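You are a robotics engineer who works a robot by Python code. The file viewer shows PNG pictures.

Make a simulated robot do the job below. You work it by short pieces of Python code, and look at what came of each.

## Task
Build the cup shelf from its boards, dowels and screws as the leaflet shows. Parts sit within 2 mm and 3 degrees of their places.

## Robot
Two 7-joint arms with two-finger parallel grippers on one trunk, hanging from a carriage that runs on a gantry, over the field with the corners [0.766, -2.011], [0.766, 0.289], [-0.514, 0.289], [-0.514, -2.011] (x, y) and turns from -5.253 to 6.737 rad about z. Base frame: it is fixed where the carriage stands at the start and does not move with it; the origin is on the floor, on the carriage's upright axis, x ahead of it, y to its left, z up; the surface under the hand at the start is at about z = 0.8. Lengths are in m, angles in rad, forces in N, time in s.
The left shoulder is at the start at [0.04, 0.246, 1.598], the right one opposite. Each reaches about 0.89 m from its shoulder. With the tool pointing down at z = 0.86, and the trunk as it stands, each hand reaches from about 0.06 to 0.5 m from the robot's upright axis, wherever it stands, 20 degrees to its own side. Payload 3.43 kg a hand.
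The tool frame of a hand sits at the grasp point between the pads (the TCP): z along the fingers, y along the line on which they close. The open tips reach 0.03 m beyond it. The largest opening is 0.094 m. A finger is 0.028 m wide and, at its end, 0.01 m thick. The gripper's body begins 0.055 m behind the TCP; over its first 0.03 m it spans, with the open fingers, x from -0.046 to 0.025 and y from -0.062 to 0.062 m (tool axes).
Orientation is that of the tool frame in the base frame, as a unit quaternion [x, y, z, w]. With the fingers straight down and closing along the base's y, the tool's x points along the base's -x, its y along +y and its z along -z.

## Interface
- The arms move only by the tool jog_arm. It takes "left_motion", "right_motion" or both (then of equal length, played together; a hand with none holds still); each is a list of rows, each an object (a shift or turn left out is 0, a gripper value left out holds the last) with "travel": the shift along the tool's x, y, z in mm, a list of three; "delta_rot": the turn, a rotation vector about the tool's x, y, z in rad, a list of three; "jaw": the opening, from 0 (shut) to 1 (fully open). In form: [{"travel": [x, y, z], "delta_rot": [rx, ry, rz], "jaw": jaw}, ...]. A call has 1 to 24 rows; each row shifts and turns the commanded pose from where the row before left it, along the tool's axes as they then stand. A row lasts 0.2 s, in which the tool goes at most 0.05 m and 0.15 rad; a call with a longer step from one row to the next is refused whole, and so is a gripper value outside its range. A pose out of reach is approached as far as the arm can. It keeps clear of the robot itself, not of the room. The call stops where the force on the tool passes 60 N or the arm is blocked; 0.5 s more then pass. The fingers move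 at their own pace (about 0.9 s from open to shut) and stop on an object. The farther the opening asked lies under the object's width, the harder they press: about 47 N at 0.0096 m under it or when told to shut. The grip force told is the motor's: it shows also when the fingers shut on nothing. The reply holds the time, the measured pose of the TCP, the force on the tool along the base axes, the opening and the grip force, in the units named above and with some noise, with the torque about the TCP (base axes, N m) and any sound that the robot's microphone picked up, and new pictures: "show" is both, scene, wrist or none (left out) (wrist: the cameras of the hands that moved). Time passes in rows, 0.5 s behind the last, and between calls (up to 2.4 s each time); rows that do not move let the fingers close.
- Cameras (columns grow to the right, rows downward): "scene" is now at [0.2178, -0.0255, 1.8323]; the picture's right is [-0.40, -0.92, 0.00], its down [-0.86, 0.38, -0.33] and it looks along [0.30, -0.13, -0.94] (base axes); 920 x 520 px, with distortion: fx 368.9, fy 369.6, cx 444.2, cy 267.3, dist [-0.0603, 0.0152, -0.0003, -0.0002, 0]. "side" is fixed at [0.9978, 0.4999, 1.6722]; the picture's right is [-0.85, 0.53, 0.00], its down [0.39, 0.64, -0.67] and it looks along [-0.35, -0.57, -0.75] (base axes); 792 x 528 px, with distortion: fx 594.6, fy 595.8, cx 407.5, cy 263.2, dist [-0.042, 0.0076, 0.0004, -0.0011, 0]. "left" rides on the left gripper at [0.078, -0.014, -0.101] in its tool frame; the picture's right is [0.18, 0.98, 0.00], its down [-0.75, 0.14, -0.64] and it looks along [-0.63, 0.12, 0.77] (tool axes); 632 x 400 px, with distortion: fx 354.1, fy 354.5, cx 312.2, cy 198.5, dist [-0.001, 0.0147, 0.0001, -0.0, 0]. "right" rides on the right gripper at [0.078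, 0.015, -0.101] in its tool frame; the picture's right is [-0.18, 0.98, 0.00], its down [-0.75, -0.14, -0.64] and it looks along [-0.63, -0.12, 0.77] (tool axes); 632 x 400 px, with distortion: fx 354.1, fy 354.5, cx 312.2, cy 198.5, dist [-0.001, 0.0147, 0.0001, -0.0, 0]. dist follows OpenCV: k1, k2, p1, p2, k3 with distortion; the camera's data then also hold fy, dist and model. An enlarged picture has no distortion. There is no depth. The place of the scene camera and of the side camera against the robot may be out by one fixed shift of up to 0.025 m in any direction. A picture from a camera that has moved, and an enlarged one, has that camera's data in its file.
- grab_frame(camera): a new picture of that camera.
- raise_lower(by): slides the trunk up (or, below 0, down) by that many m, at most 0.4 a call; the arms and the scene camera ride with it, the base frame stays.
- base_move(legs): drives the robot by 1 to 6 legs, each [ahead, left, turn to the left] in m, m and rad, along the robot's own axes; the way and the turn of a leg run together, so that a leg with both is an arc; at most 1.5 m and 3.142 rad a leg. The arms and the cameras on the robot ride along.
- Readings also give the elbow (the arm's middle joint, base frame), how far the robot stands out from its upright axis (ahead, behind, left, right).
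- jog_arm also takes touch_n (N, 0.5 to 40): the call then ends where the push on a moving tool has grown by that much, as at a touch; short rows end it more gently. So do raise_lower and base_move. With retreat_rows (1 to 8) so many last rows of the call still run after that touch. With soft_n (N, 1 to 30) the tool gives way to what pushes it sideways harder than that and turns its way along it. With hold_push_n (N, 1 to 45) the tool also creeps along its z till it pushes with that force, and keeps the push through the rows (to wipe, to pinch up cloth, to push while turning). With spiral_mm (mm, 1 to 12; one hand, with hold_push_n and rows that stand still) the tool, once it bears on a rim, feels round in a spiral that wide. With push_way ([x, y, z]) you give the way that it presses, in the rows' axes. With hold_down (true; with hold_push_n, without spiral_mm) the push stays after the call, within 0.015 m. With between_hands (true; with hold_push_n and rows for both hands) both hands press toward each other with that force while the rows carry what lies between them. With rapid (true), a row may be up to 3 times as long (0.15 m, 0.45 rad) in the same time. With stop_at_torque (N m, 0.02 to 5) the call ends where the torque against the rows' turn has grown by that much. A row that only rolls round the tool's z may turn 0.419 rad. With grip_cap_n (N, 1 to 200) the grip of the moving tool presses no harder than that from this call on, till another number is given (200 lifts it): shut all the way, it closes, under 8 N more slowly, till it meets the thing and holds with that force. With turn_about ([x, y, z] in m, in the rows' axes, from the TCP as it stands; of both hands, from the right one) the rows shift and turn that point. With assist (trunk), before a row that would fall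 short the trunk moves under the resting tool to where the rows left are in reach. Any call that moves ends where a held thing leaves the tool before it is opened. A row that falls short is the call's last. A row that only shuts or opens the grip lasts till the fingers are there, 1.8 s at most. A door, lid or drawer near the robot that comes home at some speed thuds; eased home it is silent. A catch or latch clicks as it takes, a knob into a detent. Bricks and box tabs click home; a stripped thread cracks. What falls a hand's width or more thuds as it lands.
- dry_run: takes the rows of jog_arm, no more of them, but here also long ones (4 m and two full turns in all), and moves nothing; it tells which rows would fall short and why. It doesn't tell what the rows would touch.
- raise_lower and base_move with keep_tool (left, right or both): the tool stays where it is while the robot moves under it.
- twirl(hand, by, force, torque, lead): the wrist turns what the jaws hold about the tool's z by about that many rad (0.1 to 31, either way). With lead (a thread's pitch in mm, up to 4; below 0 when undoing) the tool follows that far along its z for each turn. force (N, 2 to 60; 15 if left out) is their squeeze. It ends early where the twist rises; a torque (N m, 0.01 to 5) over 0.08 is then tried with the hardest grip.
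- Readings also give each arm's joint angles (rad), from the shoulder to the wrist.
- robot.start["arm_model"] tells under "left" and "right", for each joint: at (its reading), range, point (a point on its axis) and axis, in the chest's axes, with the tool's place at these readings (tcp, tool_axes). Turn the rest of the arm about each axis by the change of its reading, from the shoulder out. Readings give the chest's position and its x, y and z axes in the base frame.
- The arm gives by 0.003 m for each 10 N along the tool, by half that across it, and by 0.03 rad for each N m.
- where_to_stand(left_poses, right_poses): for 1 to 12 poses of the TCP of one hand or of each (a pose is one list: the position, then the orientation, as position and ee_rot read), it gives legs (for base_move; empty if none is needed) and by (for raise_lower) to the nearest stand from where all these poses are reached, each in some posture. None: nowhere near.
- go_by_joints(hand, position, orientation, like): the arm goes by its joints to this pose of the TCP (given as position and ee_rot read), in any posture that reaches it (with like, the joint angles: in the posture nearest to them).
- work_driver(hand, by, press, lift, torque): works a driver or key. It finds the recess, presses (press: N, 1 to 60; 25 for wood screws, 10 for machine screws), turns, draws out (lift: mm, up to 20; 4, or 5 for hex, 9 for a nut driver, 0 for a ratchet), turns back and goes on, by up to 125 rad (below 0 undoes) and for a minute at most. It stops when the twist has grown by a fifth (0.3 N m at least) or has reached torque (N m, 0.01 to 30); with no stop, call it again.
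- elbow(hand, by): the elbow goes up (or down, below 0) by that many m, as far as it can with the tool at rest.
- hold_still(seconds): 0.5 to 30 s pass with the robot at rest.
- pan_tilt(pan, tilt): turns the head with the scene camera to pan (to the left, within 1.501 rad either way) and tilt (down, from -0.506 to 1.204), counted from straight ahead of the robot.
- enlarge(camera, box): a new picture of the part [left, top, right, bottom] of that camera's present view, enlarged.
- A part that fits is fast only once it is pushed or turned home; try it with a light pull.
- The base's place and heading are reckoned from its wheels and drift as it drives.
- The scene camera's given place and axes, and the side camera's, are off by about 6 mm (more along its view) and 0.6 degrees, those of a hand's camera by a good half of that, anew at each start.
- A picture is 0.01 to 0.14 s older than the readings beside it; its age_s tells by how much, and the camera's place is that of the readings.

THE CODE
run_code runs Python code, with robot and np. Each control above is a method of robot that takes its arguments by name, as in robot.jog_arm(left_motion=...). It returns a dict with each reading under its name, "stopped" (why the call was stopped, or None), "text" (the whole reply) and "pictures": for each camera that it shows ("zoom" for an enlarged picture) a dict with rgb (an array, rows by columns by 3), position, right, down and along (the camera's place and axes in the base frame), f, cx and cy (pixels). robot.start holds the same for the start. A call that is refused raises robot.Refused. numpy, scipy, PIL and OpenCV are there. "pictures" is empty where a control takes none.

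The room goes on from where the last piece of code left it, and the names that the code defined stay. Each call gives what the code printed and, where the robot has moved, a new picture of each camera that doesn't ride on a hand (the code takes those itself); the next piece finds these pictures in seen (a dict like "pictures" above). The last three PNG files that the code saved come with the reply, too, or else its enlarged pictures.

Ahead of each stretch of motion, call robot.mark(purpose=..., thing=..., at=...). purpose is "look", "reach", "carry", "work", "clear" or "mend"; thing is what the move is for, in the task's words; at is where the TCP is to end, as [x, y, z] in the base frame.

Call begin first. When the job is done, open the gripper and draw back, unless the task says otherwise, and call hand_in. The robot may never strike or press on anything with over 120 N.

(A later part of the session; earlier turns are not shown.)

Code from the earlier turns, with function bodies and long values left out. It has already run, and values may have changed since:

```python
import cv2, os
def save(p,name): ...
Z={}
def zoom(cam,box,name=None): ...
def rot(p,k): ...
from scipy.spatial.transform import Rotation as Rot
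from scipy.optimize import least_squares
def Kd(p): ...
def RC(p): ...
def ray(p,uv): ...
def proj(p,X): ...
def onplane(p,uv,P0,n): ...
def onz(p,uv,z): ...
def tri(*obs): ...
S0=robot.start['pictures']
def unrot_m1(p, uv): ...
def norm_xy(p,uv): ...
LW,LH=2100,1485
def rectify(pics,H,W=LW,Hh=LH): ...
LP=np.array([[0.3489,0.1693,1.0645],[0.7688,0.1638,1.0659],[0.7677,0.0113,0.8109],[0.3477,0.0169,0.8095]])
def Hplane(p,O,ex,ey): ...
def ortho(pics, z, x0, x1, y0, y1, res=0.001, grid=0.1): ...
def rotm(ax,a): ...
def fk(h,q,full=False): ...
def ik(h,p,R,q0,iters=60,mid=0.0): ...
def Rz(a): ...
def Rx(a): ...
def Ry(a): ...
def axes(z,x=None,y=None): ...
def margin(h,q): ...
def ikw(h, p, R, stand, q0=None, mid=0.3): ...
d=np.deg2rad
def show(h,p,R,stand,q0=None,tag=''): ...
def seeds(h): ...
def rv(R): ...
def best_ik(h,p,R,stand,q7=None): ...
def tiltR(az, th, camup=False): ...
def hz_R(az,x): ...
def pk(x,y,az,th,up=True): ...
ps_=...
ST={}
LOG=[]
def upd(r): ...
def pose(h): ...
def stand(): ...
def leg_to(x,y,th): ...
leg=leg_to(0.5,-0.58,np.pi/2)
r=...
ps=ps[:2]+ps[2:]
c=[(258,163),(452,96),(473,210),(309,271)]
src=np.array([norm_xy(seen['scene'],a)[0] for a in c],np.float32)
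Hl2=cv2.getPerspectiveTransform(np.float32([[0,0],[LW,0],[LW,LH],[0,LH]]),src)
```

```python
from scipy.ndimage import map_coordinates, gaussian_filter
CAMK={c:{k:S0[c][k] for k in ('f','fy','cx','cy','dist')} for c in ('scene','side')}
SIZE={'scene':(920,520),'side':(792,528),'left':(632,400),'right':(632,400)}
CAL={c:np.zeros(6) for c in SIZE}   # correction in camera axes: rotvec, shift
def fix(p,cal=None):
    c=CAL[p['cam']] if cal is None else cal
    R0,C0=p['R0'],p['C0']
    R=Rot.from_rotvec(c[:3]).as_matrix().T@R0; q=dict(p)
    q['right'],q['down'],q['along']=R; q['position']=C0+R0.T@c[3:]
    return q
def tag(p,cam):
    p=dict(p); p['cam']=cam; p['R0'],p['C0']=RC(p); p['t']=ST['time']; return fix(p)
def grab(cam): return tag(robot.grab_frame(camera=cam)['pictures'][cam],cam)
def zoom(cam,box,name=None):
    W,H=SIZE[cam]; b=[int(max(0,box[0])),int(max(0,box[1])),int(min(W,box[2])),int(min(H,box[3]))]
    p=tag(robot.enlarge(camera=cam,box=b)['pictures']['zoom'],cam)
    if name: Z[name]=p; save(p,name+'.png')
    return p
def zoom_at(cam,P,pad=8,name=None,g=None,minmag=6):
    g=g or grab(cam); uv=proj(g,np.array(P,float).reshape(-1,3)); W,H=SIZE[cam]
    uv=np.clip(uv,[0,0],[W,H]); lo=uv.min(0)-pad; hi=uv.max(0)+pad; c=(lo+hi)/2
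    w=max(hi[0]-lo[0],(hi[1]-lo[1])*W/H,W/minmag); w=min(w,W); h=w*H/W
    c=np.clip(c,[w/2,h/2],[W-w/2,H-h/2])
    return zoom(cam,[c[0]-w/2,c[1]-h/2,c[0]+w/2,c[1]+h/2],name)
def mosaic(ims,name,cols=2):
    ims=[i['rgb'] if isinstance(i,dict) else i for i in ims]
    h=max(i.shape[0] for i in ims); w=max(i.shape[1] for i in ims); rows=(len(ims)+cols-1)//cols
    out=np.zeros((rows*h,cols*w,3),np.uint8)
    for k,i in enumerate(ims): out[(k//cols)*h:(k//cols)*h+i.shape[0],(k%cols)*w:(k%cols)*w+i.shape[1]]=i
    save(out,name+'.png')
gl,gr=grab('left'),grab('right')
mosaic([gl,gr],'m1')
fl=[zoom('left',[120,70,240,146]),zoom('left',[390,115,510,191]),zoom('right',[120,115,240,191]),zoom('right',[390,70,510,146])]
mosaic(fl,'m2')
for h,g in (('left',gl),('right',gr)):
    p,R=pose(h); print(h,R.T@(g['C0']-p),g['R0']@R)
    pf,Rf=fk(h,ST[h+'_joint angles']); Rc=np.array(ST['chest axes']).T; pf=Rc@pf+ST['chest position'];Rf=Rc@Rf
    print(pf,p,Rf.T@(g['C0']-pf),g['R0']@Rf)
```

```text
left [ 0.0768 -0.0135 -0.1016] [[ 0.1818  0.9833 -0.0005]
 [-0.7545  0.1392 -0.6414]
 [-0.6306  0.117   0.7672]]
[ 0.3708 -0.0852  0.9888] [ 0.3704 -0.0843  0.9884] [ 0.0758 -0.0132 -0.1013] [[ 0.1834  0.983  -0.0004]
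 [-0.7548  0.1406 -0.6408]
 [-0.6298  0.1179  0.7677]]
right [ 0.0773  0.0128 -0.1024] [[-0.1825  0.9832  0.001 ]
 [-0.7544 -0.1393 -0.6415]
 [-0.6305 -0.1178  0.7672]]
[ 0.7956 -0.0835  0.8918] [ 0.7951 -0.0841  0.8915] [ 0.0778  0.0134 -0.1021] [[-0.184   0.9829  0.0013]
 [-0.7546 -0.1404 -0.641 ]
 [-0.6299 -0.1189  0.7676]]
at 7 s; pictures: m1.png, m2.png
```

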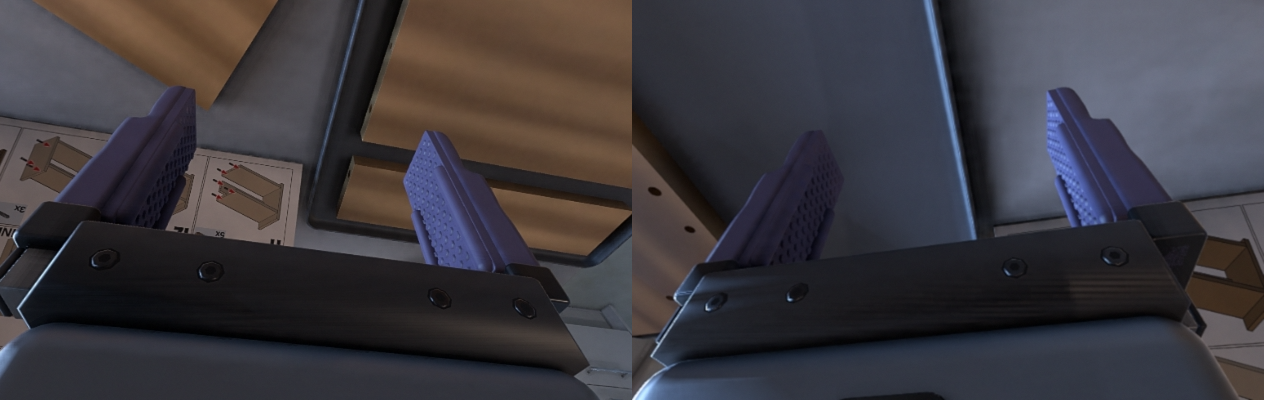

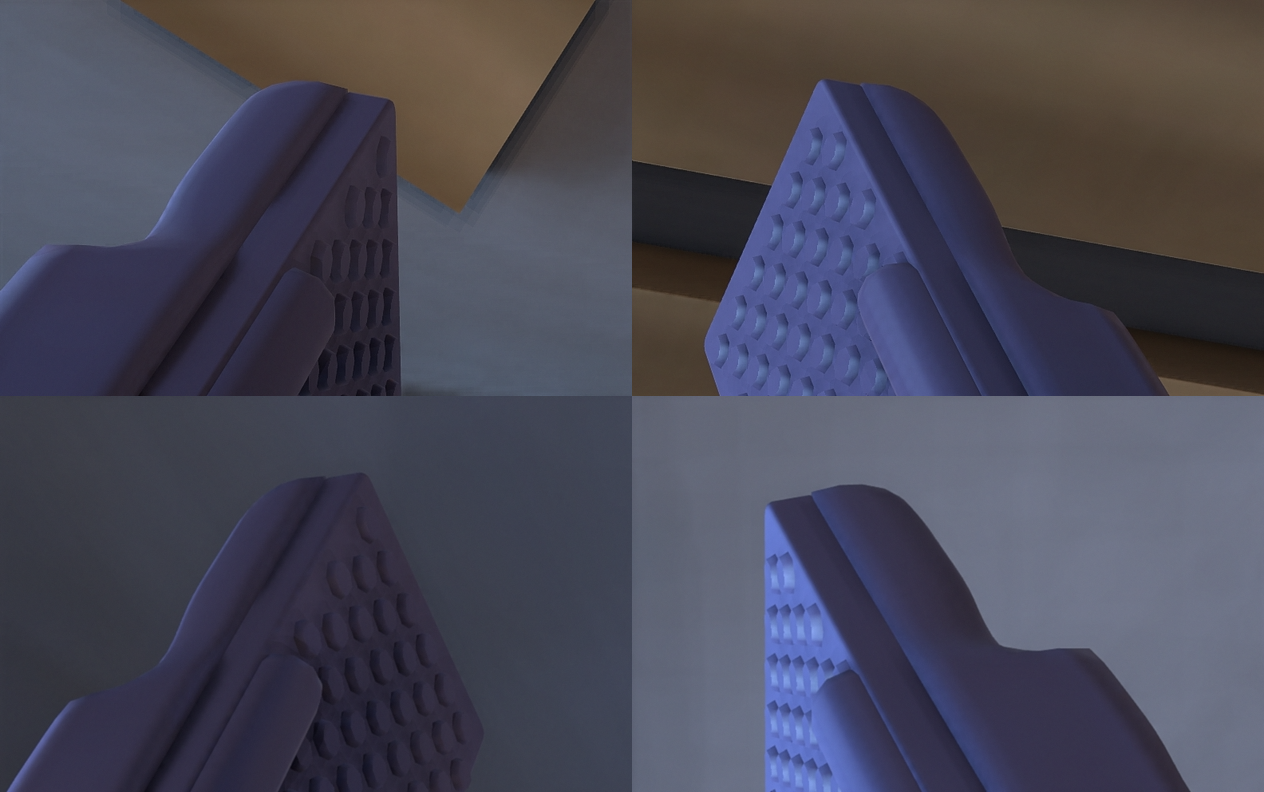

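```python
def T4(R=np.eye(3),p=(0,0,0)):
    T=np.eye(4);T[:3,:3]=R;T[:3,3]=p;return T
def ap(T,P): return np.array(P,float)@T[:3,:3].T+T[:3,3]
def inv(T): return T4(T[:3,:3].T,-T[:3,:3].T@T[:3,3])
def dT(v): return T4(Rot.from_rotvec(v[:3]).as_matrix(),v[3:6])
def pproj(p,X):
    K,dd=Kd(p); R=np.array([p['right'],p['down'],p['along']]); Q=(X-p['position'])@R.T; n=Q[:,:2]/Q[:,2:]
    if dd.any():
        r2=(n**2).sum(1,keepdims=True); n=n*(1+dd[0]*r2+dd[1]*r2**2)
    return n*[K[0,0],K[1,1]]+[K[0,2],K[1,2]]
def box_samples(lo,hi,C,step=0.006,trim=0.003,skip=None):
    # visible edges of a box seen from C (object frame): points, tangents
    lo=np.array(lo,float);hi=np.array(hi,float);P=[];Tn=[]
    for a in range(3):
        b,c=[i for i in range(3) if i!=a]
        for sb in (0,1):
            for sc in (0,1):
                vb=(C[b]>hi[b]) if sb else (C[b]<lo[b]); vc=(C[c]>hi[c]) if sc else (C[c]<lo[c])
                if not(vb or vc): continue
                n=max(2,int((hi[a]-lo[a]-2*trim)/step)); q=np.zeros((n,3)); q[:,a]=np.linspace(lo[a]+trim,hi[a]-trim,n)
                q[:,b]=hi[b] if sb else lo[b]; q[:,c]=hi[c] if sc else lo[c]
                t=np.zeros((n,3));t[:,a]=1;P.append(q);Tn.append(t)
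    P=np.vstack(P);Tn=np.vstack(Tn)
    if skip is not None: m=~skip(P);P=P[m];Tn=Tn[m]
    return P,Tn
def circ(c,r,n=20,ax=2):
    a=np.linspace(0,2*np.pi,n,endpoint=False); i,j=[k for k in range(3) if k!=ax]
    P=np.tile(np.array(c,float),(n,1));Tn=np.zeros((n,3));P[:,i]+=r*np.cos(a);P[:,j]+=r*np.sin(a);Tn[:,i]=-np.sin(a);Tn[:,j]=np.cos(a)
    return P,Tn
def prep(p):
    if 'sm' not in p:
        p['sm']=[gaussian_filter(np.log(p['rgb'][...,k].astype(float)+12),0.8) for k in range(3)]
        p['sm']=[gaussian_filter(p['rgb'][...,k].astype(float),0.8) for k in range(3)]
    return p['sm']
def search(p,Pw,Tw,rng,thr=3.0,near=0.0):
    sm=prep(p);H,W=sm[0].shape
    uv=pproj(p,Pw);t=pproj(p,Pw+1e-4*Tw)-uv;t/=np.linalg.norm(t,axis=1)[:,None]+1e-12;n=np.c_[-t[:,1],t[:,0]]
    s=np.arange(-rng-1,rng+1.01,0.5);G=0
    prof=np.zeros((3,len(uv),len(s)))
    for o in (-1.5,0,1.5):
        xy=uv[:,None,:]+s[None,:,None]*n[:,None,:]+o*t[:,None,:]
        for k in range(3): prof[k]+=map_coordinates(sm[k],[xy[...,1],xy[...,0]],order=1,mode='nearest')/3
    G=np.sqrt(((prof[:,:,2:]-prof[:,:,:-2])**2).sum(0)); s2=s[1:-1]
    Gw=G*np.exp(-near*(s2/rng)**2)[None]
    k=np.clip(Gw.argmax(1),1,len(s2)-2);i=np.arange(len(uv));a,b,c=G[i,k-1],G[i,k],G[i,k+1]
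    off=s2[k]+0.5*np.clip(0.5*(a-c)/(a-2*b+c-1e-9),-1,1)
    front=(Pw-p['position'])@np.array(p['along'])>0.02
    ok=front&(b>thr)&(b>=a)&(b>=c)&(uv[:,0]>3)&(uv[:,0]<W-4)&(uv[:,1]>3)&(uv[:,1]<H-4)
    return uv+off[:,None]*n,n,ok
def overlay(p,Pw,col=(0,255,0),im=None):
    im=p['rgb'].copy() if im is None else im
    Pw=np.array(Pw,float).reshape(-1,3); Pw=Pw[(Pw-p['position'])@np.array(p['along'])>0.02]
    for u,v in pproj(p,Pw):
        if abs(u)<5000 and abs(v)<5000: cv2.circle(im,(int(round(u*16)),int(round(v*16))),14,col,-1,cv2.LINE_AA,4)
    return im
def blob(p,P,r=0.004):
    # centre of the dark spot near P
    uv=pproj(p,np.array([P]))[0]; rp=r*p['f']/np.linalg.norm(P-p['position'])
    g=p['rgb'][...,0].astype(float); from scipy.ndimage import label
    R=int(rp*6); u0,v0=int(uv[0]),int(uv[1]); x0,y0=max(0,u0-R),max(0,v0-R); w=g[y0:v0+R,x0:u0+R]
    m=w<np.median(w)*0.72; L,n=label(m); best=None
    for k in range(1,n+1):
        yy,xx=np.nonzero(L==k)
        if 0.25*np.pi*rp**2<len(xx)<2*np.pi*rp**2:
            c=np.array([xx.mean()+x0,yy.mean()+y0]); e=np.linalg.norm(c-uv)
            if best is None or e<best[0]: best=(e,c)
    return None if best is None else best[1]
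gh,gs=grab('scene'),grab('side')
hL=zoom('scene',[335,262,485,355],'hL'); sL=zoom('side',[375,200,530,303],'sL')
hR=zoom('scene',[515,135,655,250],'hR'); sR=zoom('side',[125,338,300,528],'sR')
mosaic([hL,sL,hR,sR],'m1'); 
for n in ('hL','sL','hR','sR'): os.remove(n+'.png')
```

```text
at 7 s; pictures: m1.png
```

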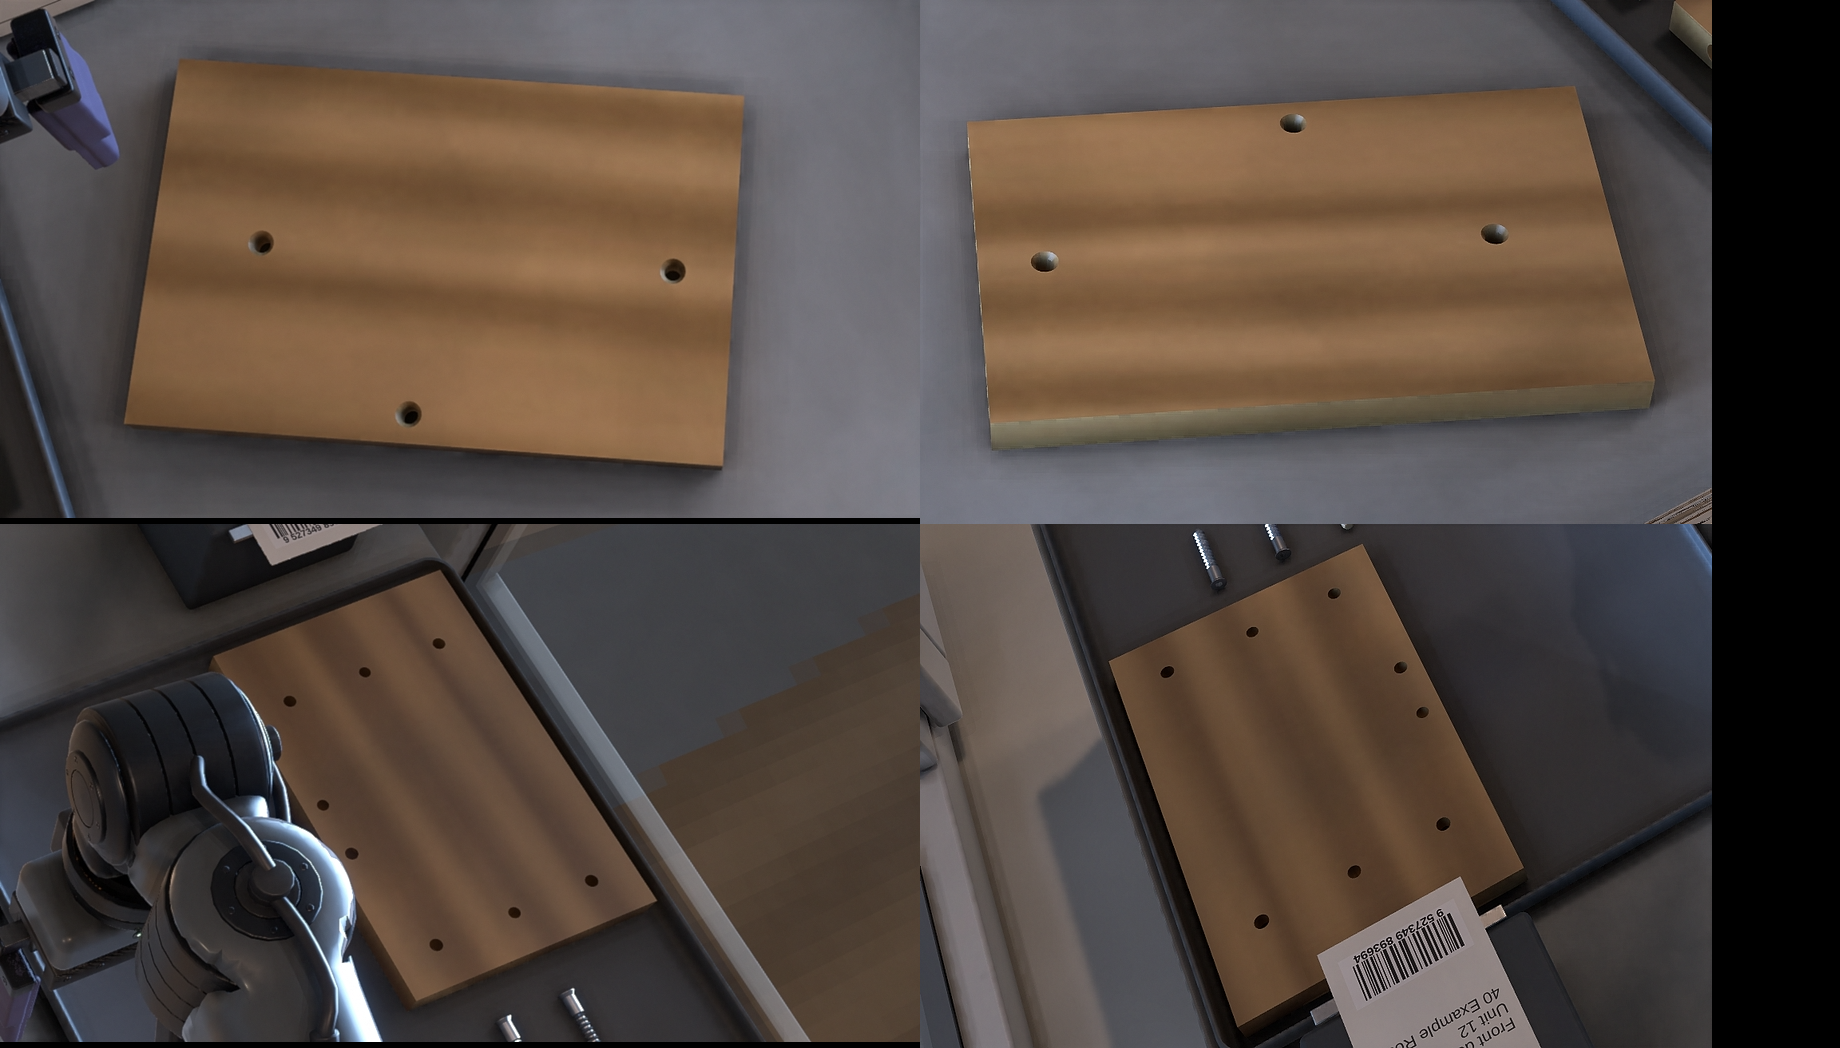

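```python
def pads(h,w=None):
    p,R=pose(h); w=ST[h+'_grip_width'] if w is None else w
    return np.array([p+R@np.array([sx*0.014,sy*w/2,0.03]) for sy in (-1,1) for sx in (1,-1)])
hB=zoom('scene',[165,265,375,510]); sB=zoom('side',[460,115,730,295])
mosaic([hB,sB],'m1')
sFl=zoom_at('side',pads('left'),20); sFr=zoom_at('side',pads('right'),20); hFl=zoom_at('scene',pads('left'),20); hFr=zoom_at('scene',pads('right'),20)
mosaic([overlay(sFl,pads('left')),overlay(sFr,pads('right')),overlay(hFl,pads('left')),overlay(hFr,pads('right'))],'m2')
print(proj(fl[0],pads('left')),proj(fl[1],pads('left')),proj(fl[2],pads('right')),proj(fl[3],pads('right')))
```

```text
[[ 405.7691  106.0603]
 [ 413.3819  423.2186]
 [1603.7152  311.1809]
 [1482.8469  585.3689]] [[-1000.8309  -128.2397]
 [ -993.2181   188.9186]
 [  197.1152    76.8809]
 [   76.2469   351.0689]] [[ 420.1614   76.5485]
 [ 539.0169  349.2484]
 [1612.8955 -127.9723]
 [1604.4877  187.4451]] [[-986.6386  310.8485]
 [-867.7831  583.5484]
 [ 206.0955  106.3277]
 [ 197.6877  421.7451]]
at 7 s; pictures: m1.png, m2.png
```

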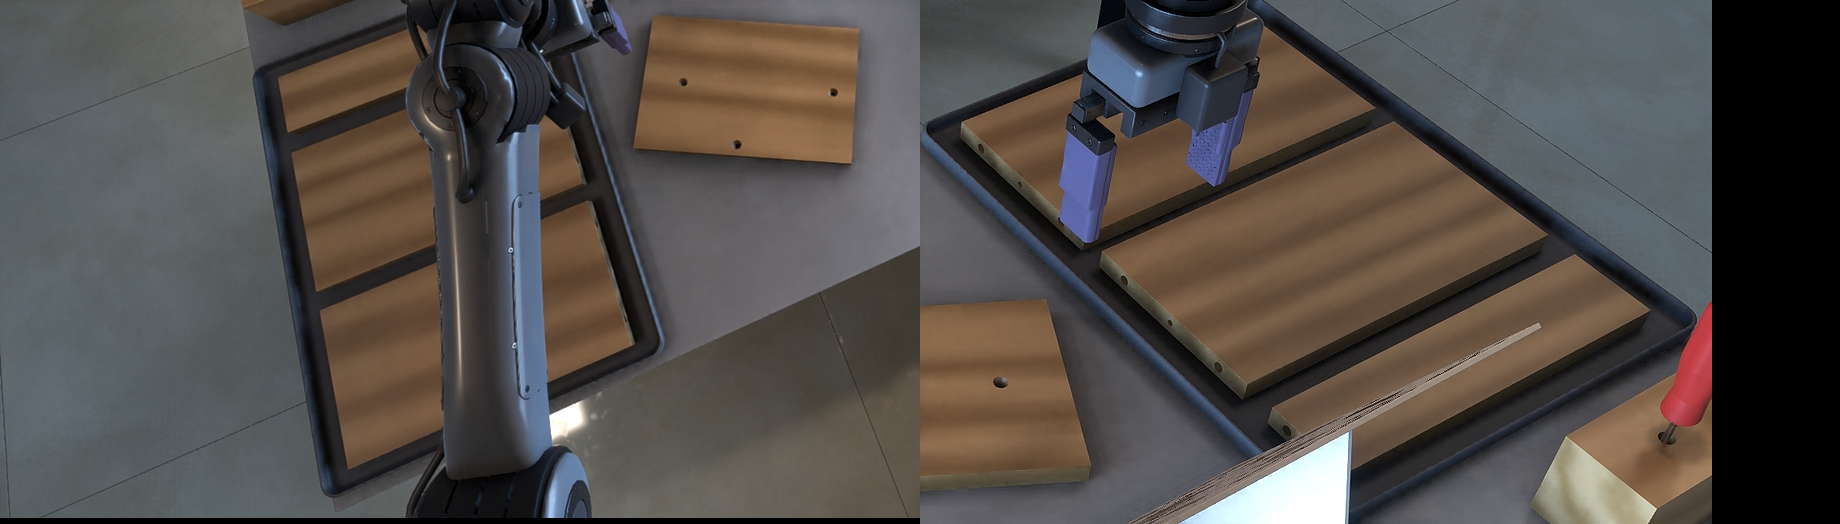

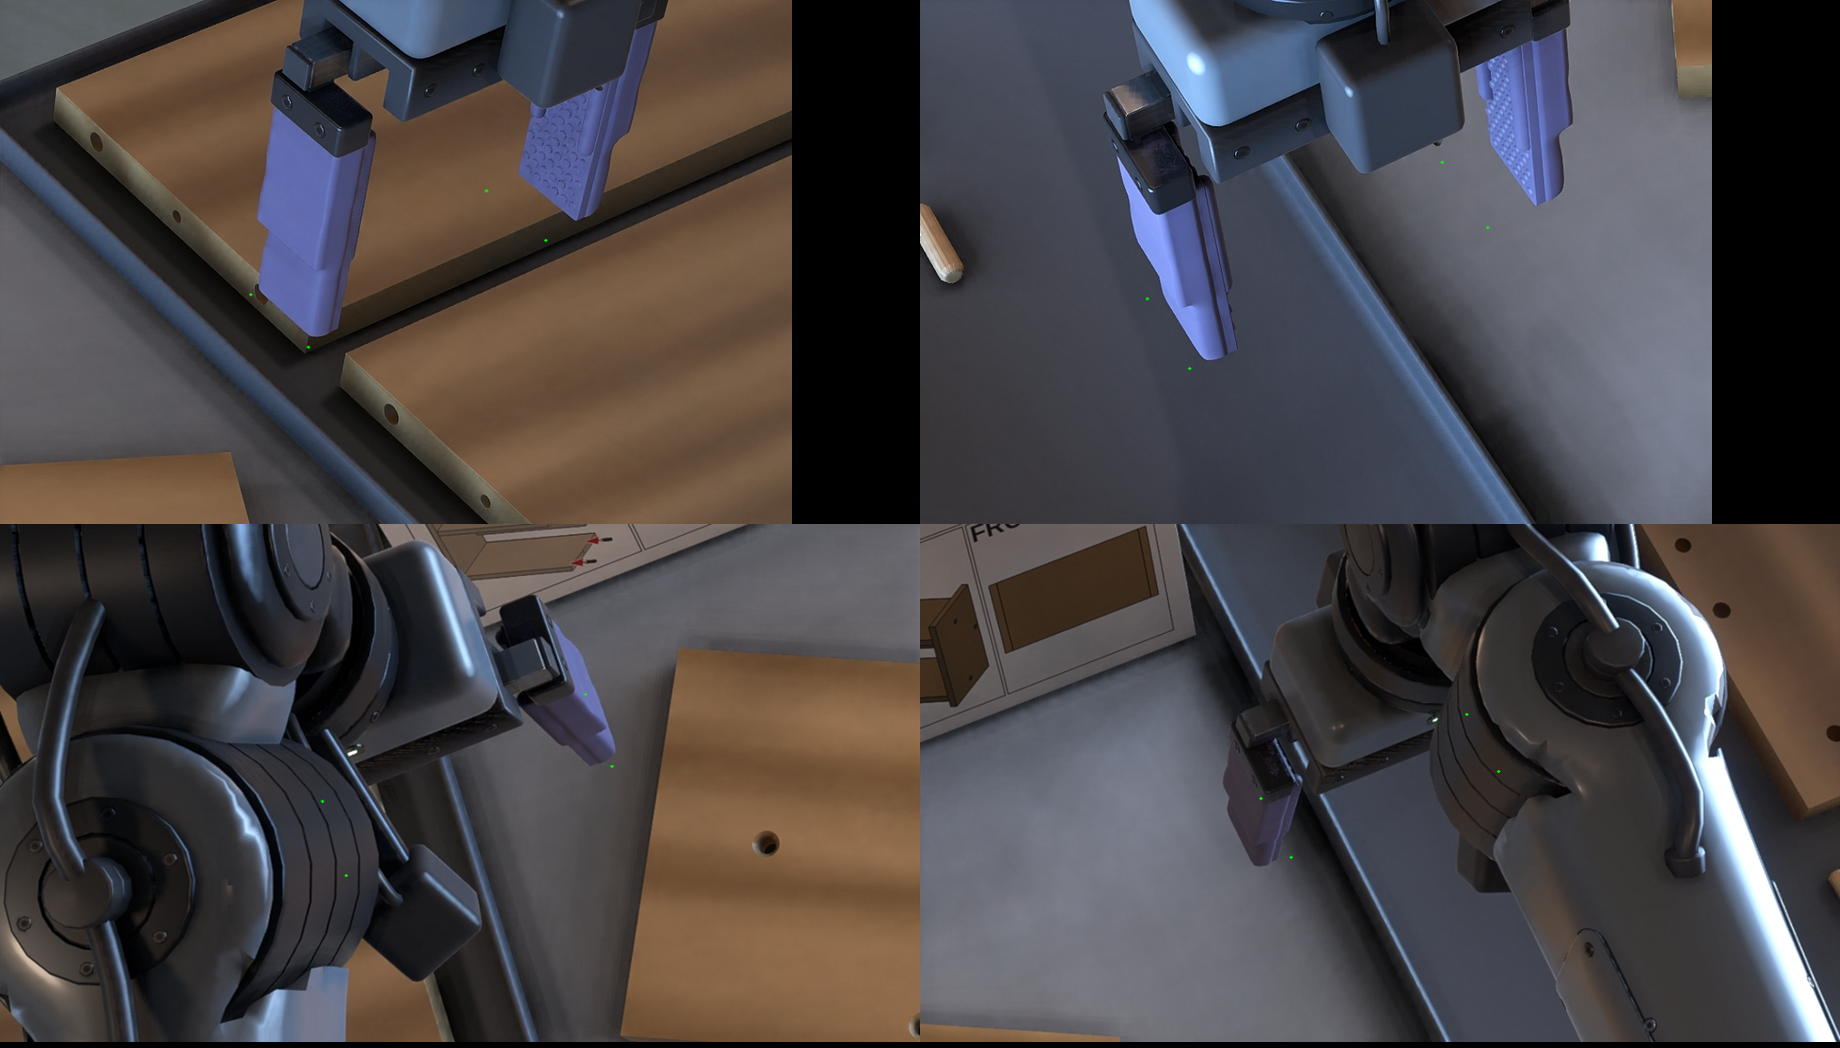

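```python
gl_z=[zoom('left',[100,0,340,152]),zoom('left',[330,0,632,191])]
names=['W','H','t','yb','yt','xd','xr','yrs','yrd','L','rw','zt','zf']
v0=dict(W=0.16,H=0.25,t=0.016,yb=-0.1,yt=0.078,xd=0.053,xr=0.068,yrs=0.008,yrd=-0.027,L=0.3,rw=0.07,zt=0.8,zf=0.803)
def flat(x,y,z,yaw,flip=False): return T4(Rz(yaw)@(np.diag([-1.,1,-1]) if flip else np.eye(3)),[x,y,z])
def model(x):
    cal={c:x[6*i:6*i+6] for i,c in enumerate(SIZE)}; g=dict(zip(names,x[24:24+len(names)])); o=x[24+len(names):]
    W,H,t=g['W']/2,g['H']/2,g['t']
    TL=flat(o[0],o[1],g['zt'],o[2],True); TR=flat(o[3],o[4],g['zf']+t,o[5],True)
    TA=flat(o[6],o[7],g['zf'],o[8]);TB=flat(o[9],o[10],g['zf'],o[11]);TC=flat(o[12],o[13],g['zf'],o[14]); L=g['L']/2; rw=g['rw']/2
    O=[]
    def add(p,T,P,uv,w=1.0): O.append((p,ap(T,P),uv,w))
    add(hL,TL,[[-W,H,-t],[-W,-H,-t],[W,-H,-t],[W,H,-t],[0,g['yt'],-t],[0,g['yb'],-t],[g['xr'],g['yrs'],-t]],[(179.5,58.5),(744,96),(722.5,465),(124.5,422.5),(260.5,242),(673,270.5),(408.5,413.5)])
    add(sL,TL,[[W,-H,-t],[W,H,-t],[-W,H,-t],[-W,-H,-t],[-W,-H,0],[-W,H,0],[0,g['yb'],-t],[0,g['yt'],-t],[g['xr'],g['yrs'],-t]],[(47,121),(655,86),(734,379),(70,423),(73,450),(730,407),(124,261),(574.5,233.5),(373,123)])
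    xd=g['xd'];hs=[[xd,g['yt'],0],[0,g['yt'],0],[-xd,g['yt'],0],[g['xr'],g['yrs'],0],[g['xr'],g['yrd'],0],[xd,g['yb'],0],[0,g['yb'],0],[-xd,g['yb'],0],[W,H,0],[-W,H,0],[-W,-H,0],[W,-H,0]]
    add(hR,TR,hs,[(290,177),(364.5,148),(439,119.5),(323,281),(351.5,329.5),(436,420.5),(514.5,388.5),(591.5,356.5),(215,131),(441.5,45),(655.5,376),(416,474)])
    add(sR,TR,hs,[(523,300),(434,347.5),(341.5,397.5),(502,188.5),(480,143.5),(413.5,69.5),(332,108),(247,147.5),(603,343),(319,502),(189,137),(444,20)])
    add(hB,TA,[[-L,W,t],[-L,-W,t],[L,-W,t],[L,W,t]],[(319.5,310),(348.5,469.5),(631,345.5),(587,199.5)])
    add(hB,TB,[[-L,W,t],[-L,-W,t],[L,-W,t]],[(292,152),(317,293),(581.5,183.5)])
    add(hB,TC,[[-L,rw,t],[-L,-rw,t]],[(278,76),(288.5,133)])
    add(sB,TA,[[L,-W,t],[-L,W,t],[-L,W,0]],[(40.5,119),(456,106),(453,121)])
    add(sB,TB,[[L,-W,t],[L,W,t],[-L,W,t],[-L,-W,t],[L,W,0],[-L,W,0]],[(181,253),(327,383),(627,236),(475,121),(325,398),(623,252)])
    add(sB,TC,[[L,-rw,t],[-L,-rw,t],[-L,rw,t]],[(350,407),(656,254),(729,311)])
    I=np.eye(4);pl,pr=PL,PR
    add(fl[0],I,pl[[0]],[(394,99)],0.3);add(fl[1],I,pl[[2,3]],[(190,77),(70,349)],0.3)
    add(fl[2],I,pr[[0,1]],[(365,75),(486,339)],0.3);add(fl[3],I,pr[[2]],[(133,106)],0.3)
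    add(sFl,I,pl[[2,3]],[(519,173),(578,221)],0.5);add(sFr,I,pr[[2,3]],[(570,142),(616,206)],0.3);add(sFr,I,pr[[1]],[(318,349)],0.3)
    add(hFl,I,pl[[0]],[(615,231)],0.3);add(hFr,I,pr[[2]],[(359,328)],0.2)
    add(fl[0],TL,[[-W,H,-t]],[(460,214)],0.3)
    add(gl,TB,[[L,W,t]],[(361,140)],1);add(gl,TC,[[L,-rw,t],[L,rw,t]],[(354,156),(336,220)],1)
    return cal,g,O,(TL,TR,TA,TB,TC)
PL,PR=pads('left'),pads('right')
def res(x):
    cal,g,O,_=model(x); r=[]
    for p,P,uv,w in O: r.append(w*(pproj(fix(p,cal[p['cam']]),P)-np.array(uv)).ravel())
    for c in SIZE: r.append(cal[c]/(np.r_[[0.01]*3,[0.015]*3] if c in('scene','side') else np.r_[[0.005]*3,[0.003]*3]))
    return np.concatenate(r)
x0=np.r_[np.zeros(24),[v0[n] for n in names],[0.51,-0.15,d(62),1.05,-0.04,0,0.15,-0.285,0,0.15,-0.1,0,0.15,0.04,0]]
s=least_squares(res,x0,loss='soft_l1',x_scale=0.01); cal,g,O,TT=model(s.x)
print(cal);print({k:round(v,4) for k,v in g.items()});print(s.x[24+len(names):].reshape(-1,3))
for p,P,uv,w in O: print(p['cam'],np.round(pproj(fix(p,cal[p['cam']]),P)-np.array(uv),1).ravel())
```

```text
{'scene': array([-0.0093, -0.006 , -0.0079,  0.011 , -0.0072,  0.0066]), 'side': array([-0.0021, -0.0005,  0.0043, -0.012 ,  0.0032, -0.0075]), 'left': array([0.0105, 0.0028, 0.0008, 0.0003, 0.0017, 0.0008]), 'right': array([-0.001 ,  0.0015, -0.0009,  0.0048,  0.0004, -0.0016])}
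{'W': np.float64(0.1596), 'H': np.float64(0.2493), 't': np.float64(0.0153), 'yb': np.float64(-0.099), 'yt': np.float64(0.0778), 'xd': np.float64(0.0519), 'xr': np.float64(0.0678), 'yrs': np.float64(0.0069), 'yrd': np.float64(-0.0282), 'L': np.float64(0.2963), 'rw': np.float64(0.0705), 'zt': np.float64(0.7977), 'zf': np.float64(0.8019)}
[[ 0.5191 -0.1427  1.0952]
 [ 1.0547 -0.0287 -0.0023]
 [ 0.1577 -0.2704 -0.0131]
 [ 0.1609 -0.0901 -0.016 ]
 [ 0.1636  0.049  -0.0152]]
scene [-0.3 -0.3 -0.3 -0.6 -0.1 -0.3 -0.1  0.1  0.6  0.5  0.3  0.   0.4 -0.1]
side [ 0.7  0.1 -0.2 -0.5  0.5  1.5  0.9 -0.1 -1.  -1.  -1.1 -0.2  0.5  0.2  0.2  0.2  0.2 -0.2]
scene [-0.  -0.3  0.4 -0.3 -0.  -0.4  0.1 -0.3  0.3 -0.3  0.2  0.1 -0.2 -0.1 -0.1  0.1 -1.5  0.6 -1.3  0.5  0.7  0.  -0.   2. ]
side [-0.1  0.  -0.   0.2 -0.1 -0.2  0.2 -0.1  0.3 -0.2  0.6 -0.5  0.2 -0.4  0.4  0.1  0.3  0.7 -1.6  0.8 -0.   0.2 -1.6 -0.2]
scene [-0.   0.5 -0.1  0.   0.1  0.1  0.2  1. ]
scene [-0.4 -0.4 -0.5 -2.4  1.1 -0.5]
scene [ 0.5  0.4 -0.  -1. ]
side [ 1.4  1.2  0.3  0.5 -1.7  0.6]
side [ 0.9 -2.9 -0.4  1.3  1.9 -0.9 -0.3 -0.3 -2.9  1.4 -0.9 -1.7]
side [-0.  -0.3 -2.5 -0.1  1.6 -0. ]
left [0.2 2.1]
left [-0.4 -3.2 -0.4  1.9]
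right [-0.7 -2.6  1.6  4. ]
right [-0.3 -0.2]
side [-0.7 -0.6 -0.2  0.2]
side [-2.   1.  -1.9  1.5]
side [ 2.5 -0.8]
scene [-28.1   8.1]
scene [0.2 3.5]
left [-1.  -5.3]
left [1.3 0.2]
left [ 0.3  6.7 -0.  -1.8]
at 7 s; pictures: 077_zoom.png, 078_zoom.png
```

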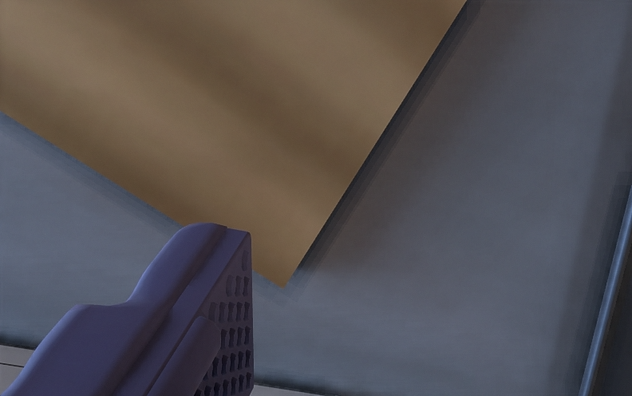

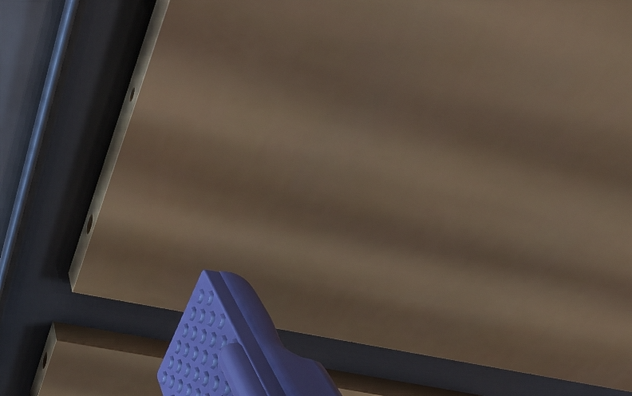

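```python
for c in CAL: CAL[c]=cal[c].copy()
G=dict(W=0.16,H=0.25,t=0.016,yb=-0.0992,yt=0.078,xd=0.052,xr=0.068,yrs=0.007,yrd=-0.0283,L=0.297,rw=0.0706)
TL0,TR0,TA0,TB0,TC0=TT; ZT=0.798
gh=grab('scene');gs=grab('side')
he=zoom('scene',[340,320,640,489])
P=np.c_[np.linspace(0.36,0.76,30),np.full(30,-0.376),np.full(30,ZT)];Tn=np.tile([1.,0,0],(30,1))
uv,n,ok=search(he,P,Tn,25); E=onz(he,uv[ok],ZT); print('edge head',np.polyfit(E[:,0]-0.55,E[:,1],1),E[::4,1])
se=zoom('side',[260,120,490,273]); uv,n,ok=search(se,P,Tn,25); E2=onz(se,uv[ok],ZT); print('edge side',np.polyfit(E2[:,0]-0.55,E2[:,1],1),E2[::4,1])
# ---------- motion tools
CMD={}
def cur(h): return CMD.get(h) or pose(h)
def W_(p=None,R=None,jaw=None,v=0.22,w=0.68,wait=0.0,T=None): return dict(p=p,R=R,jaw=jaw,v=v,w=w,wait=wait,T=T)
def dense(p0,R0,wps,dt=0.02):
    P=[np.array(p0,float)];Q=[Rot.from_matrix(R0).as_quat()];J=[None];p=np.array(p0,float);R=R0;j=None
    for a in wps:
        p1=p if a['p'] is None else np.array(a['p'],float); R1=R if a['R'] is None else a['R']
        if a['jaw'] is not None: j=a['jaw']
        r=Rot.from_matrix(R.T@R1).as_rotvec(); T=max(np.linalg.norm(p1-p)/a['v'],np.linalg.norm(r)/a['w'],a['wait'],a['T'] or 0); n=max(1,int(np.ceil(T/dt)))
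        for k in range(1,n+1):
            P.append(p+(p1-p)*k/n); q=(Rot.from_matrix(R)*Rot.from_rotvec(r*k/n)).as_quat()
            Q.append(q if q@Q[-1]>0 else -q); J.append(j)
        p,R=p1,R1
    return np.array(P),np.array(Q),J
def path(h,wps,smooth=0.5,start=None):
    p0,R0=start or cur(h); P,Q,J=dense(p0,R0,wps); m=max(1,int(smooth/0.02))
    def sm(A):
        A=np.vstack([np.repeat(A[:1],m-1,0),A,np.repeat(A[-1:],m-1,0)]); return np.array([np.convolve(A[:,i],np.ones(m)/m,'valid') for i in range(A.shape[1])]).T
    P,Q=sm(P),sm(Q); N=len(P)-1; n=max(1,int(np.ceil(N/10))); out=[]
    for k in range(1,n+1):
        i=int(round(k*N/n)); out.append((P[i],Rot.from_quat(Q[i]).as_matrix(),J[min(len(J)-1,max(1,i-m//2))]))
    return out
def rows_of(p,R,pts):
    rows=[]
    for p1,R1,j in pts:
        row={'travel':[float(v) for v in 1000*R.T@(p1-p)],'delta_rot':[float(v) for v in Rot.from_matrix(R.T@R1).as_rotvec()]}
        if j is not None: row['jaw']=float(j)
        rows.append(row);p,R=p1,R1
    return rows
def boxpts(lo,hi,step=0.012):
    ax=[np.linspace(lo[i],hi[i],max(2,int((hi[i]-lo[i])/step)+1)) for i in range(3)]
    P=np.array(np.meshgrid(*ax)).reshape(3,-1).T
    m=(np.isclose(P,lo)|np.isclose(P,hi)).any(1); return P[m]
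_body=np.vstack([boxpts([-0.025,-0.062,-0.085],[0.025,0.062,-0.055],0.02),boxpts([-0.046,-0.022,-0.11],[-0.02,0.022,-0.055],0.02),boxpts([-0.035,-0.06,-0.115],[0.035,0.06,-0.075],0.02)])
_fing=np.vstack([boxpts([-0.014,0,0.005],[0.014,0.010,0.03]),boxpts([-0.016,0,-0.055],[0.016,0.017,0.005])])
def armpts(h,p,R,w,PJ=None):
    f=np.vstack([_fing+[0,w/2,0],(_fing+[0,w/2,0])*[1,-1,1]])
    parts={'fing':(f@R.T+p,0),'body':(_body@R.T+p,0),'cam':(np.array([[0.09,-0.016 if h=='left' else 0.016,-0.115]])@R.T+p,0.034),'flange':(np.array([[0,0,-0.135]])@R.T+p,0.043),'wrist':(np.array([[0,0,-0.19]])@R.T+p,0.06)}
    if PJ is not None:
        parts['w5']=(PJ[4:5],0.06); parts['fore']=(np.linspace(PJ[3],PJ[4],7),0.047); parts['elbow']=(PJ[3:4],0.062); parts['upper']=(np.linspace(PJ[1],PJ[3],7),0.055)
    return parts
def bdist(T,lo,hi,P):
    Q=(P-T[:3,3])@T[:3,:3]; e=np.maximum(np.array(lo)-Q,Q-np.array(hi))
    return np.linalg.norm(np.maximum(e,0),axis=1)+np.minimum(e.max(1),0)
I4=np.eye(4)
_ey=(LP[0]-LP[3])/np.linalg.norm(LP[0]-LP[3])
ENV={'table':(I4,[-0.02,-0.376,ZT-0.03],[1.15,0.26,ZT]),'leaflet':(T4(axes(_ey,x=(1,0,0)),[0.35,0.025,ZT+0.003]),[0,-0.002,0],[0.425,0.03,0.30]),
 'window':(I4,[1.19,-2,0],[1.5,1,2.5]),'sill':(I4,[1.12,-2,0.6],[1.5,1,0.8]),'printer':(I4,[0.97,0.10,ZT],[1.11,0.26,ZT+0.11]),'stand':(I4,[0.0,0.15,ZT],[0.21,0.235,ZT+0.075])}
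HELD={}
def check(pl,verbose=True,thr=0.03,st=None,q0=None):
    st=st or stand(); Rb=Rz(st[2]); c=np.array([st[0],st[1],st[3]]); rep={}; AP={}
    n=max(len(v) for v in pl.values())
    for h in ('left','right'):
        pts=pl.get(h) or [cur(h)+(None,)]; q=np.array((q0 or {}).get(h,ST[h+'_joint angles'])); w=ST[h+'_grip_width']; mm=9; AP[h]=[]; worst=0
        for i,(p,R,j) in enumerate(pts):
            q,ep,er=ik(h,Rb.T@(p-c),Rb.T@R,q,iters=14,mid=0.3); PJ=fk(h,q,True)[2]@Rb.T+c; mm=min(mm,margin(h,q).min()); worst=max(worst,ep+0.1*er)
            if j is not None and h not in HELD: w=w+np.clip(j*0.094-w,-0.021,0.021)
            parts=armpts(h,p,R,w,PJ)
            if h in HELD: parts['held']=(HELD[h]@R.T+p,0)
            AP[h].append(parts)
            if h in pl:
                for pn,(P,r) in parts.items():
                    for en,(T,lo,hi) in ENV.items():
                        dd=bdist(T,lo,hi,P).min()-r; k=(h,pn,en)
                        if dd<thr and dd<rep.get(k,(9,))[0]: rep[k]=(dd,i)
        if h in pl and verbose: print(h,len(pts),'rows, margin %.2f, short %.3f, q'%(mm,worst),np.round(q,2))
        QEND[h]=q
    from scipy.spatial.distance import cdist
    for i in range(n):
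        a=AP['left'][min(i,len(AP['left'])-1)];b=AP['right'][min(i,len(AP['right'])-1)]
        for an,(P,r) in a.items():
            for bn,(P2,r2) in b.items():
                dd=cdist(P,P2).min()-r-r2;k=('L/R',an,bn)
                if dd<thr and dd<rep.get(k,(9,))[0]: rep[k]=(dd,i)
    if verbose: print('  near:',['%s %s-%s %.0fmm@%d'%(k+(v[0]*1000,v[1])) for k,v in sorted(rep.items(),key=lambda a:a[1])])
    return rep
QEND={}
def plan(left=None,right=None,smooth=0.5):
    pl={h:path(h,w,smooth) for h,w in (('left',left),('right',right)) if w}
    n=max(len(v) for v in pl.values())
    for h in pl: pl[h]=pl[h]+[pl[h][-1]]*(n-len(pl[h]))
    return pl
def dry(pl):
    n=len(next(iter(pl.values()))); idx=list(range(n)) if n<=24 else sorted(set(np.round(np.linspace(0,n-1,24)).astype(int)))
    r=robot.dry_run(**{h+'_motion':rows_of(*cur(h),[pl[h][i] for i in idx]) for h in pl}); print('dry:',r['text']); return r
def brief(r,hs=('left','right')):
    for h in hs:
        p,R=pose(h); s='%s p %s F %s T %s w %.4f gf %.0f q %s'%(h,p,ST[h+'_wrist_force'],ST[h+'_wrist_torque'],ST[h+'_grip_width'],ST[h+'_grip_force'],np.round(ST[h+'_joint angles'],2))
        if h in CMD: s+=' | off mm %s mrad %s'%(np.round(1000*(p-CMD[h][0]),1),np.round(1000*rv(R@CMD[h][1].T)))
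        print(s)
    ex=[l for l in r['text'].split('\n') if not l.startswith(('left_','right_','trunk travel','robot x','stands out','chest ','head pan'))]
    print('  ',ex,'stopped:',r['stopped'],'chest z',ST['chest position'][2])
def run(pl,quiet=False,**kw):
    n=len(next(iter(pl.values()))); k=int(np.ceil(n/24)); cuts=np.round(np.linspace(0,n,k+1)).astype(int)
    for a,b in zip(cuts[:-1],cuts[1:]):
        r=upd(robot.jog_arm(**{h+'_motion':rows_of(*cur(h),pl[h][a:b]) for h in pl},**kw))
        for h in pl: CMD[h]=pl[h][b-1][:2]
        if r['stopped']: break
    if not quiet or r['stopped']: brief(r,list(pl))
    if r['stopped'] or any(k in kw for k in ('hold_push_n','soft_n')):
        for h in pl: CMD.pop(h,None)
    return r
def go(left=None,right=None,smooth=0.5,**kw): return run(plan(left,right,smooth),**kw)
Rdown=tiltR(d(90),0)
cL=TL0[:3,3].copy()
phi=d(120); Rg=hz_R(phi,(np.cos(d(30)),np.sin(d(30)),0))
ENV['board']=(TL0,[-0.08,-0.125,-0.016],[0.08,0.125,0])
pl=plan(left=[W_([cL[0]-0.03,cL[1],0.93],Rdown),W_([cL[0],cL[1],0.865],v=0.12)],
        right=[W_([0.77,-0.33,0.94],tiltR(d(105),d(35))@Rz(d(35))),W_([0.70,-0.50,0.89],tiltR(phi,d(70))@Rz(d(70))),W_([0.68,-0.53,0.815],Rg)])
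print(Rg,tiltR(phi,d(90))@Rz(d(90)))
check(pl); dry(pl)
```

```text
edge head [-0.0017 -0.3819] [-0.3815 -0.3817 -0.3818 -0.3819 -0.382  -0.3821 -0.3821 -0.3822]
edge side [ 0.0051 -0.3793] [-0.3796 -0.3796 -0.3795 -0.3796 -0.3798 -0.362  -0.3865]
[[ 0.866  0.    -0.5  ]
 [ 0.5    0.     0.866]
 [ 0.    -1.     0.   ]] [[-0.866 -0.    -0.5  ]
 [-0.5    0.     0.866]
 [-0.     1.    -0.   ]]
left 35 rows, margin 0.19, short 0.000, q [ 0.29 -0.11 -0.57  1.16 -0.53 -1.45  1.11]
right 35 rows, margin 0.06, short 0.000, q [-0.71  0.3  -0.47  0.99  0.08  1.34 -1.59]
  near: ['left fing-board 21mm@8']
dry: every row is in reach
at 7 s; pictures: scene, side, 081_zoom.png, 082_zoom.png
```

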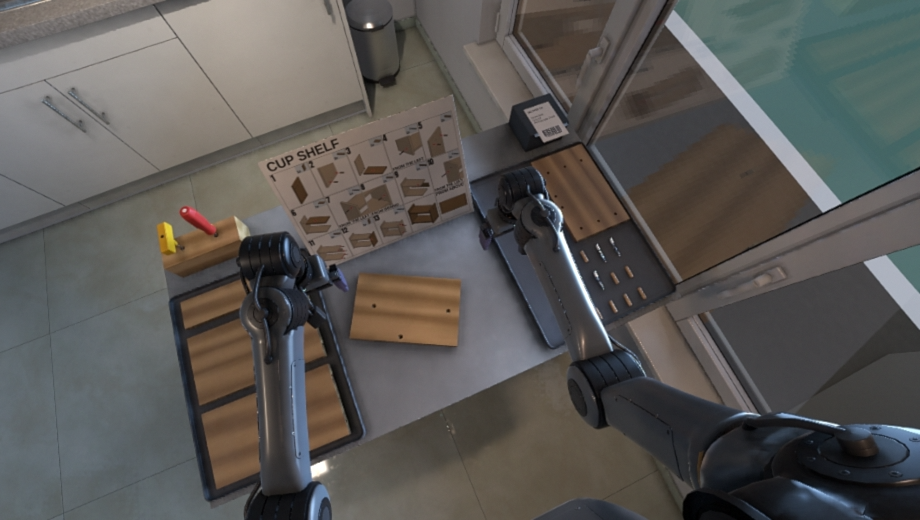

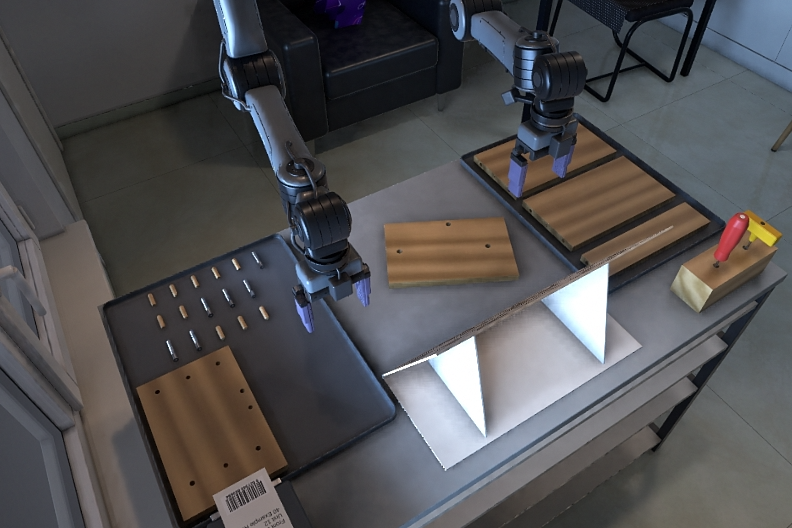

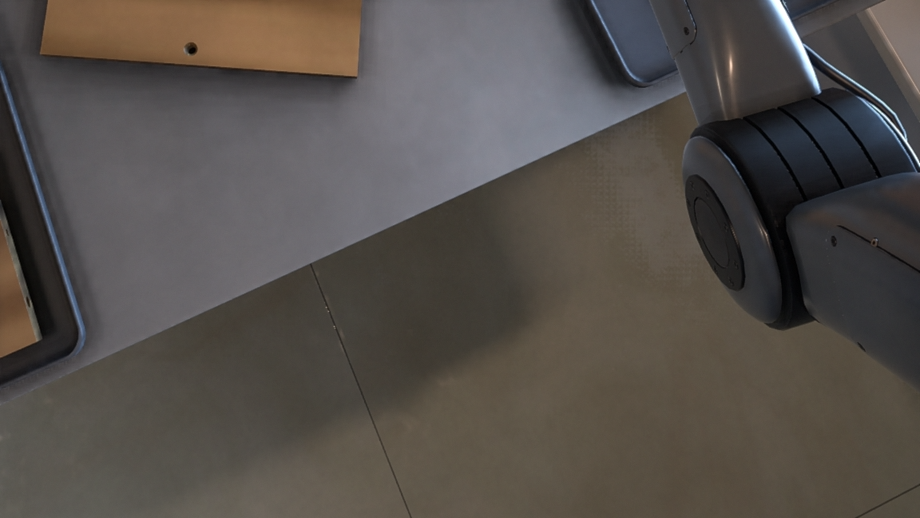

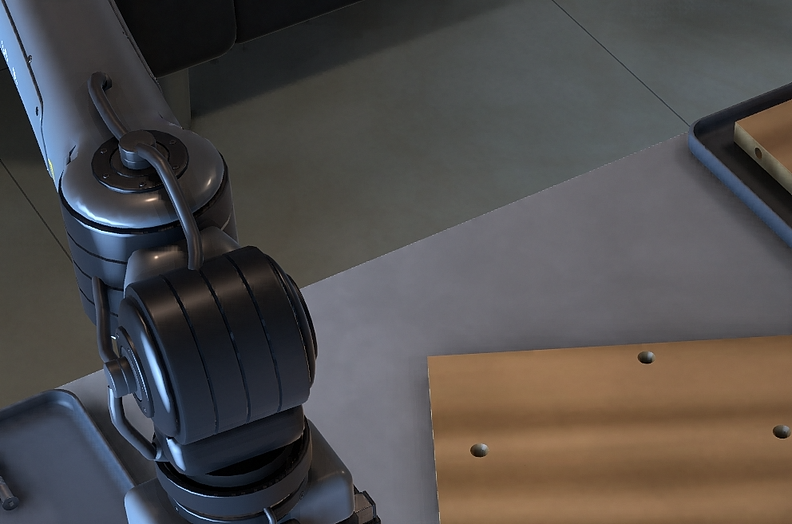

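```python
YE=-0.381; ENV['table']=(I4,[-0.02,YE,ZT-0.03],[1.15,0.26,ZT])
zg=Rg[:,2]; pg=np.array([0.617,-0.424,ZT+0.008])
pl=plan(left=[W_([cL[0]-0.03,cL[1],0.93],Rdown,v=0.12),W_([cL[0],cL[1],0.862],v=0.08)],
        right=[W_([0.77,-0.30,0.93],tiltR(d(105),d(40))@Rz(d(-40))),W_([0.68,-0.48,0.89],tiltR(phi,d(72))@Rz(d(-72)),jaw=0.55),W_(pg-0.04*zg,Rg)])
check(pl); r=dry(pl)
if 'every row' in r['text']:
    robot.mark(purpose='reach',thing='left side board',at=[float(cL[0]),float(cL[1]),0.862])
    run(pl)
    gl,gr=grab('left'),grab('right'); mosaic([gl,gr],'m1')
```

```text
left 22 rows, margin 0.18, short 0.000, q [ 0.23 -0.14 -0.59  1.2  -0.12 -1.47  0.72]
right 22 rows, margin 0.06, short 0.000, q [-0.57  0.28 -0.66  1.    0.45  1.18 -1.3 ]
  near: ['left fing-board 18mm@13']
dry: every row is in reach
left p [ 0.5191 -0.1419  0.8621] F [0.2, -0.7, -0.1] T [-0.01, 0.0, 0.01] w 0.0938 gf 0 q [ 0.22 -0.17 -0.6   1.2   0.1  -1.47  0.52] | off mm [-0.   0.8  0.1] mrad [0. 0. 0.]
right p [ 0.6379 -0.4558  0.8055] F [-0.3, 0.8, -0.1] T [0.0, -0.01, 0.02] w 0.0511 gf 0 q [-0.6   0.2  -0.25  0.97 -0.57  1.18 -2.09] | off mm [ 0.9  2.8 -0.5] mrad [ 3.  1. -3.]
   ['time: 11.9', "left joints allow a turn about the tool's z of: [6.109, 0.0]", "right joints allow a turn about the tool's z of: [5.934, -2.618]"] stopped: None chest z 1.4383
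at 12 s; pictures: scene, side, m1.png
```

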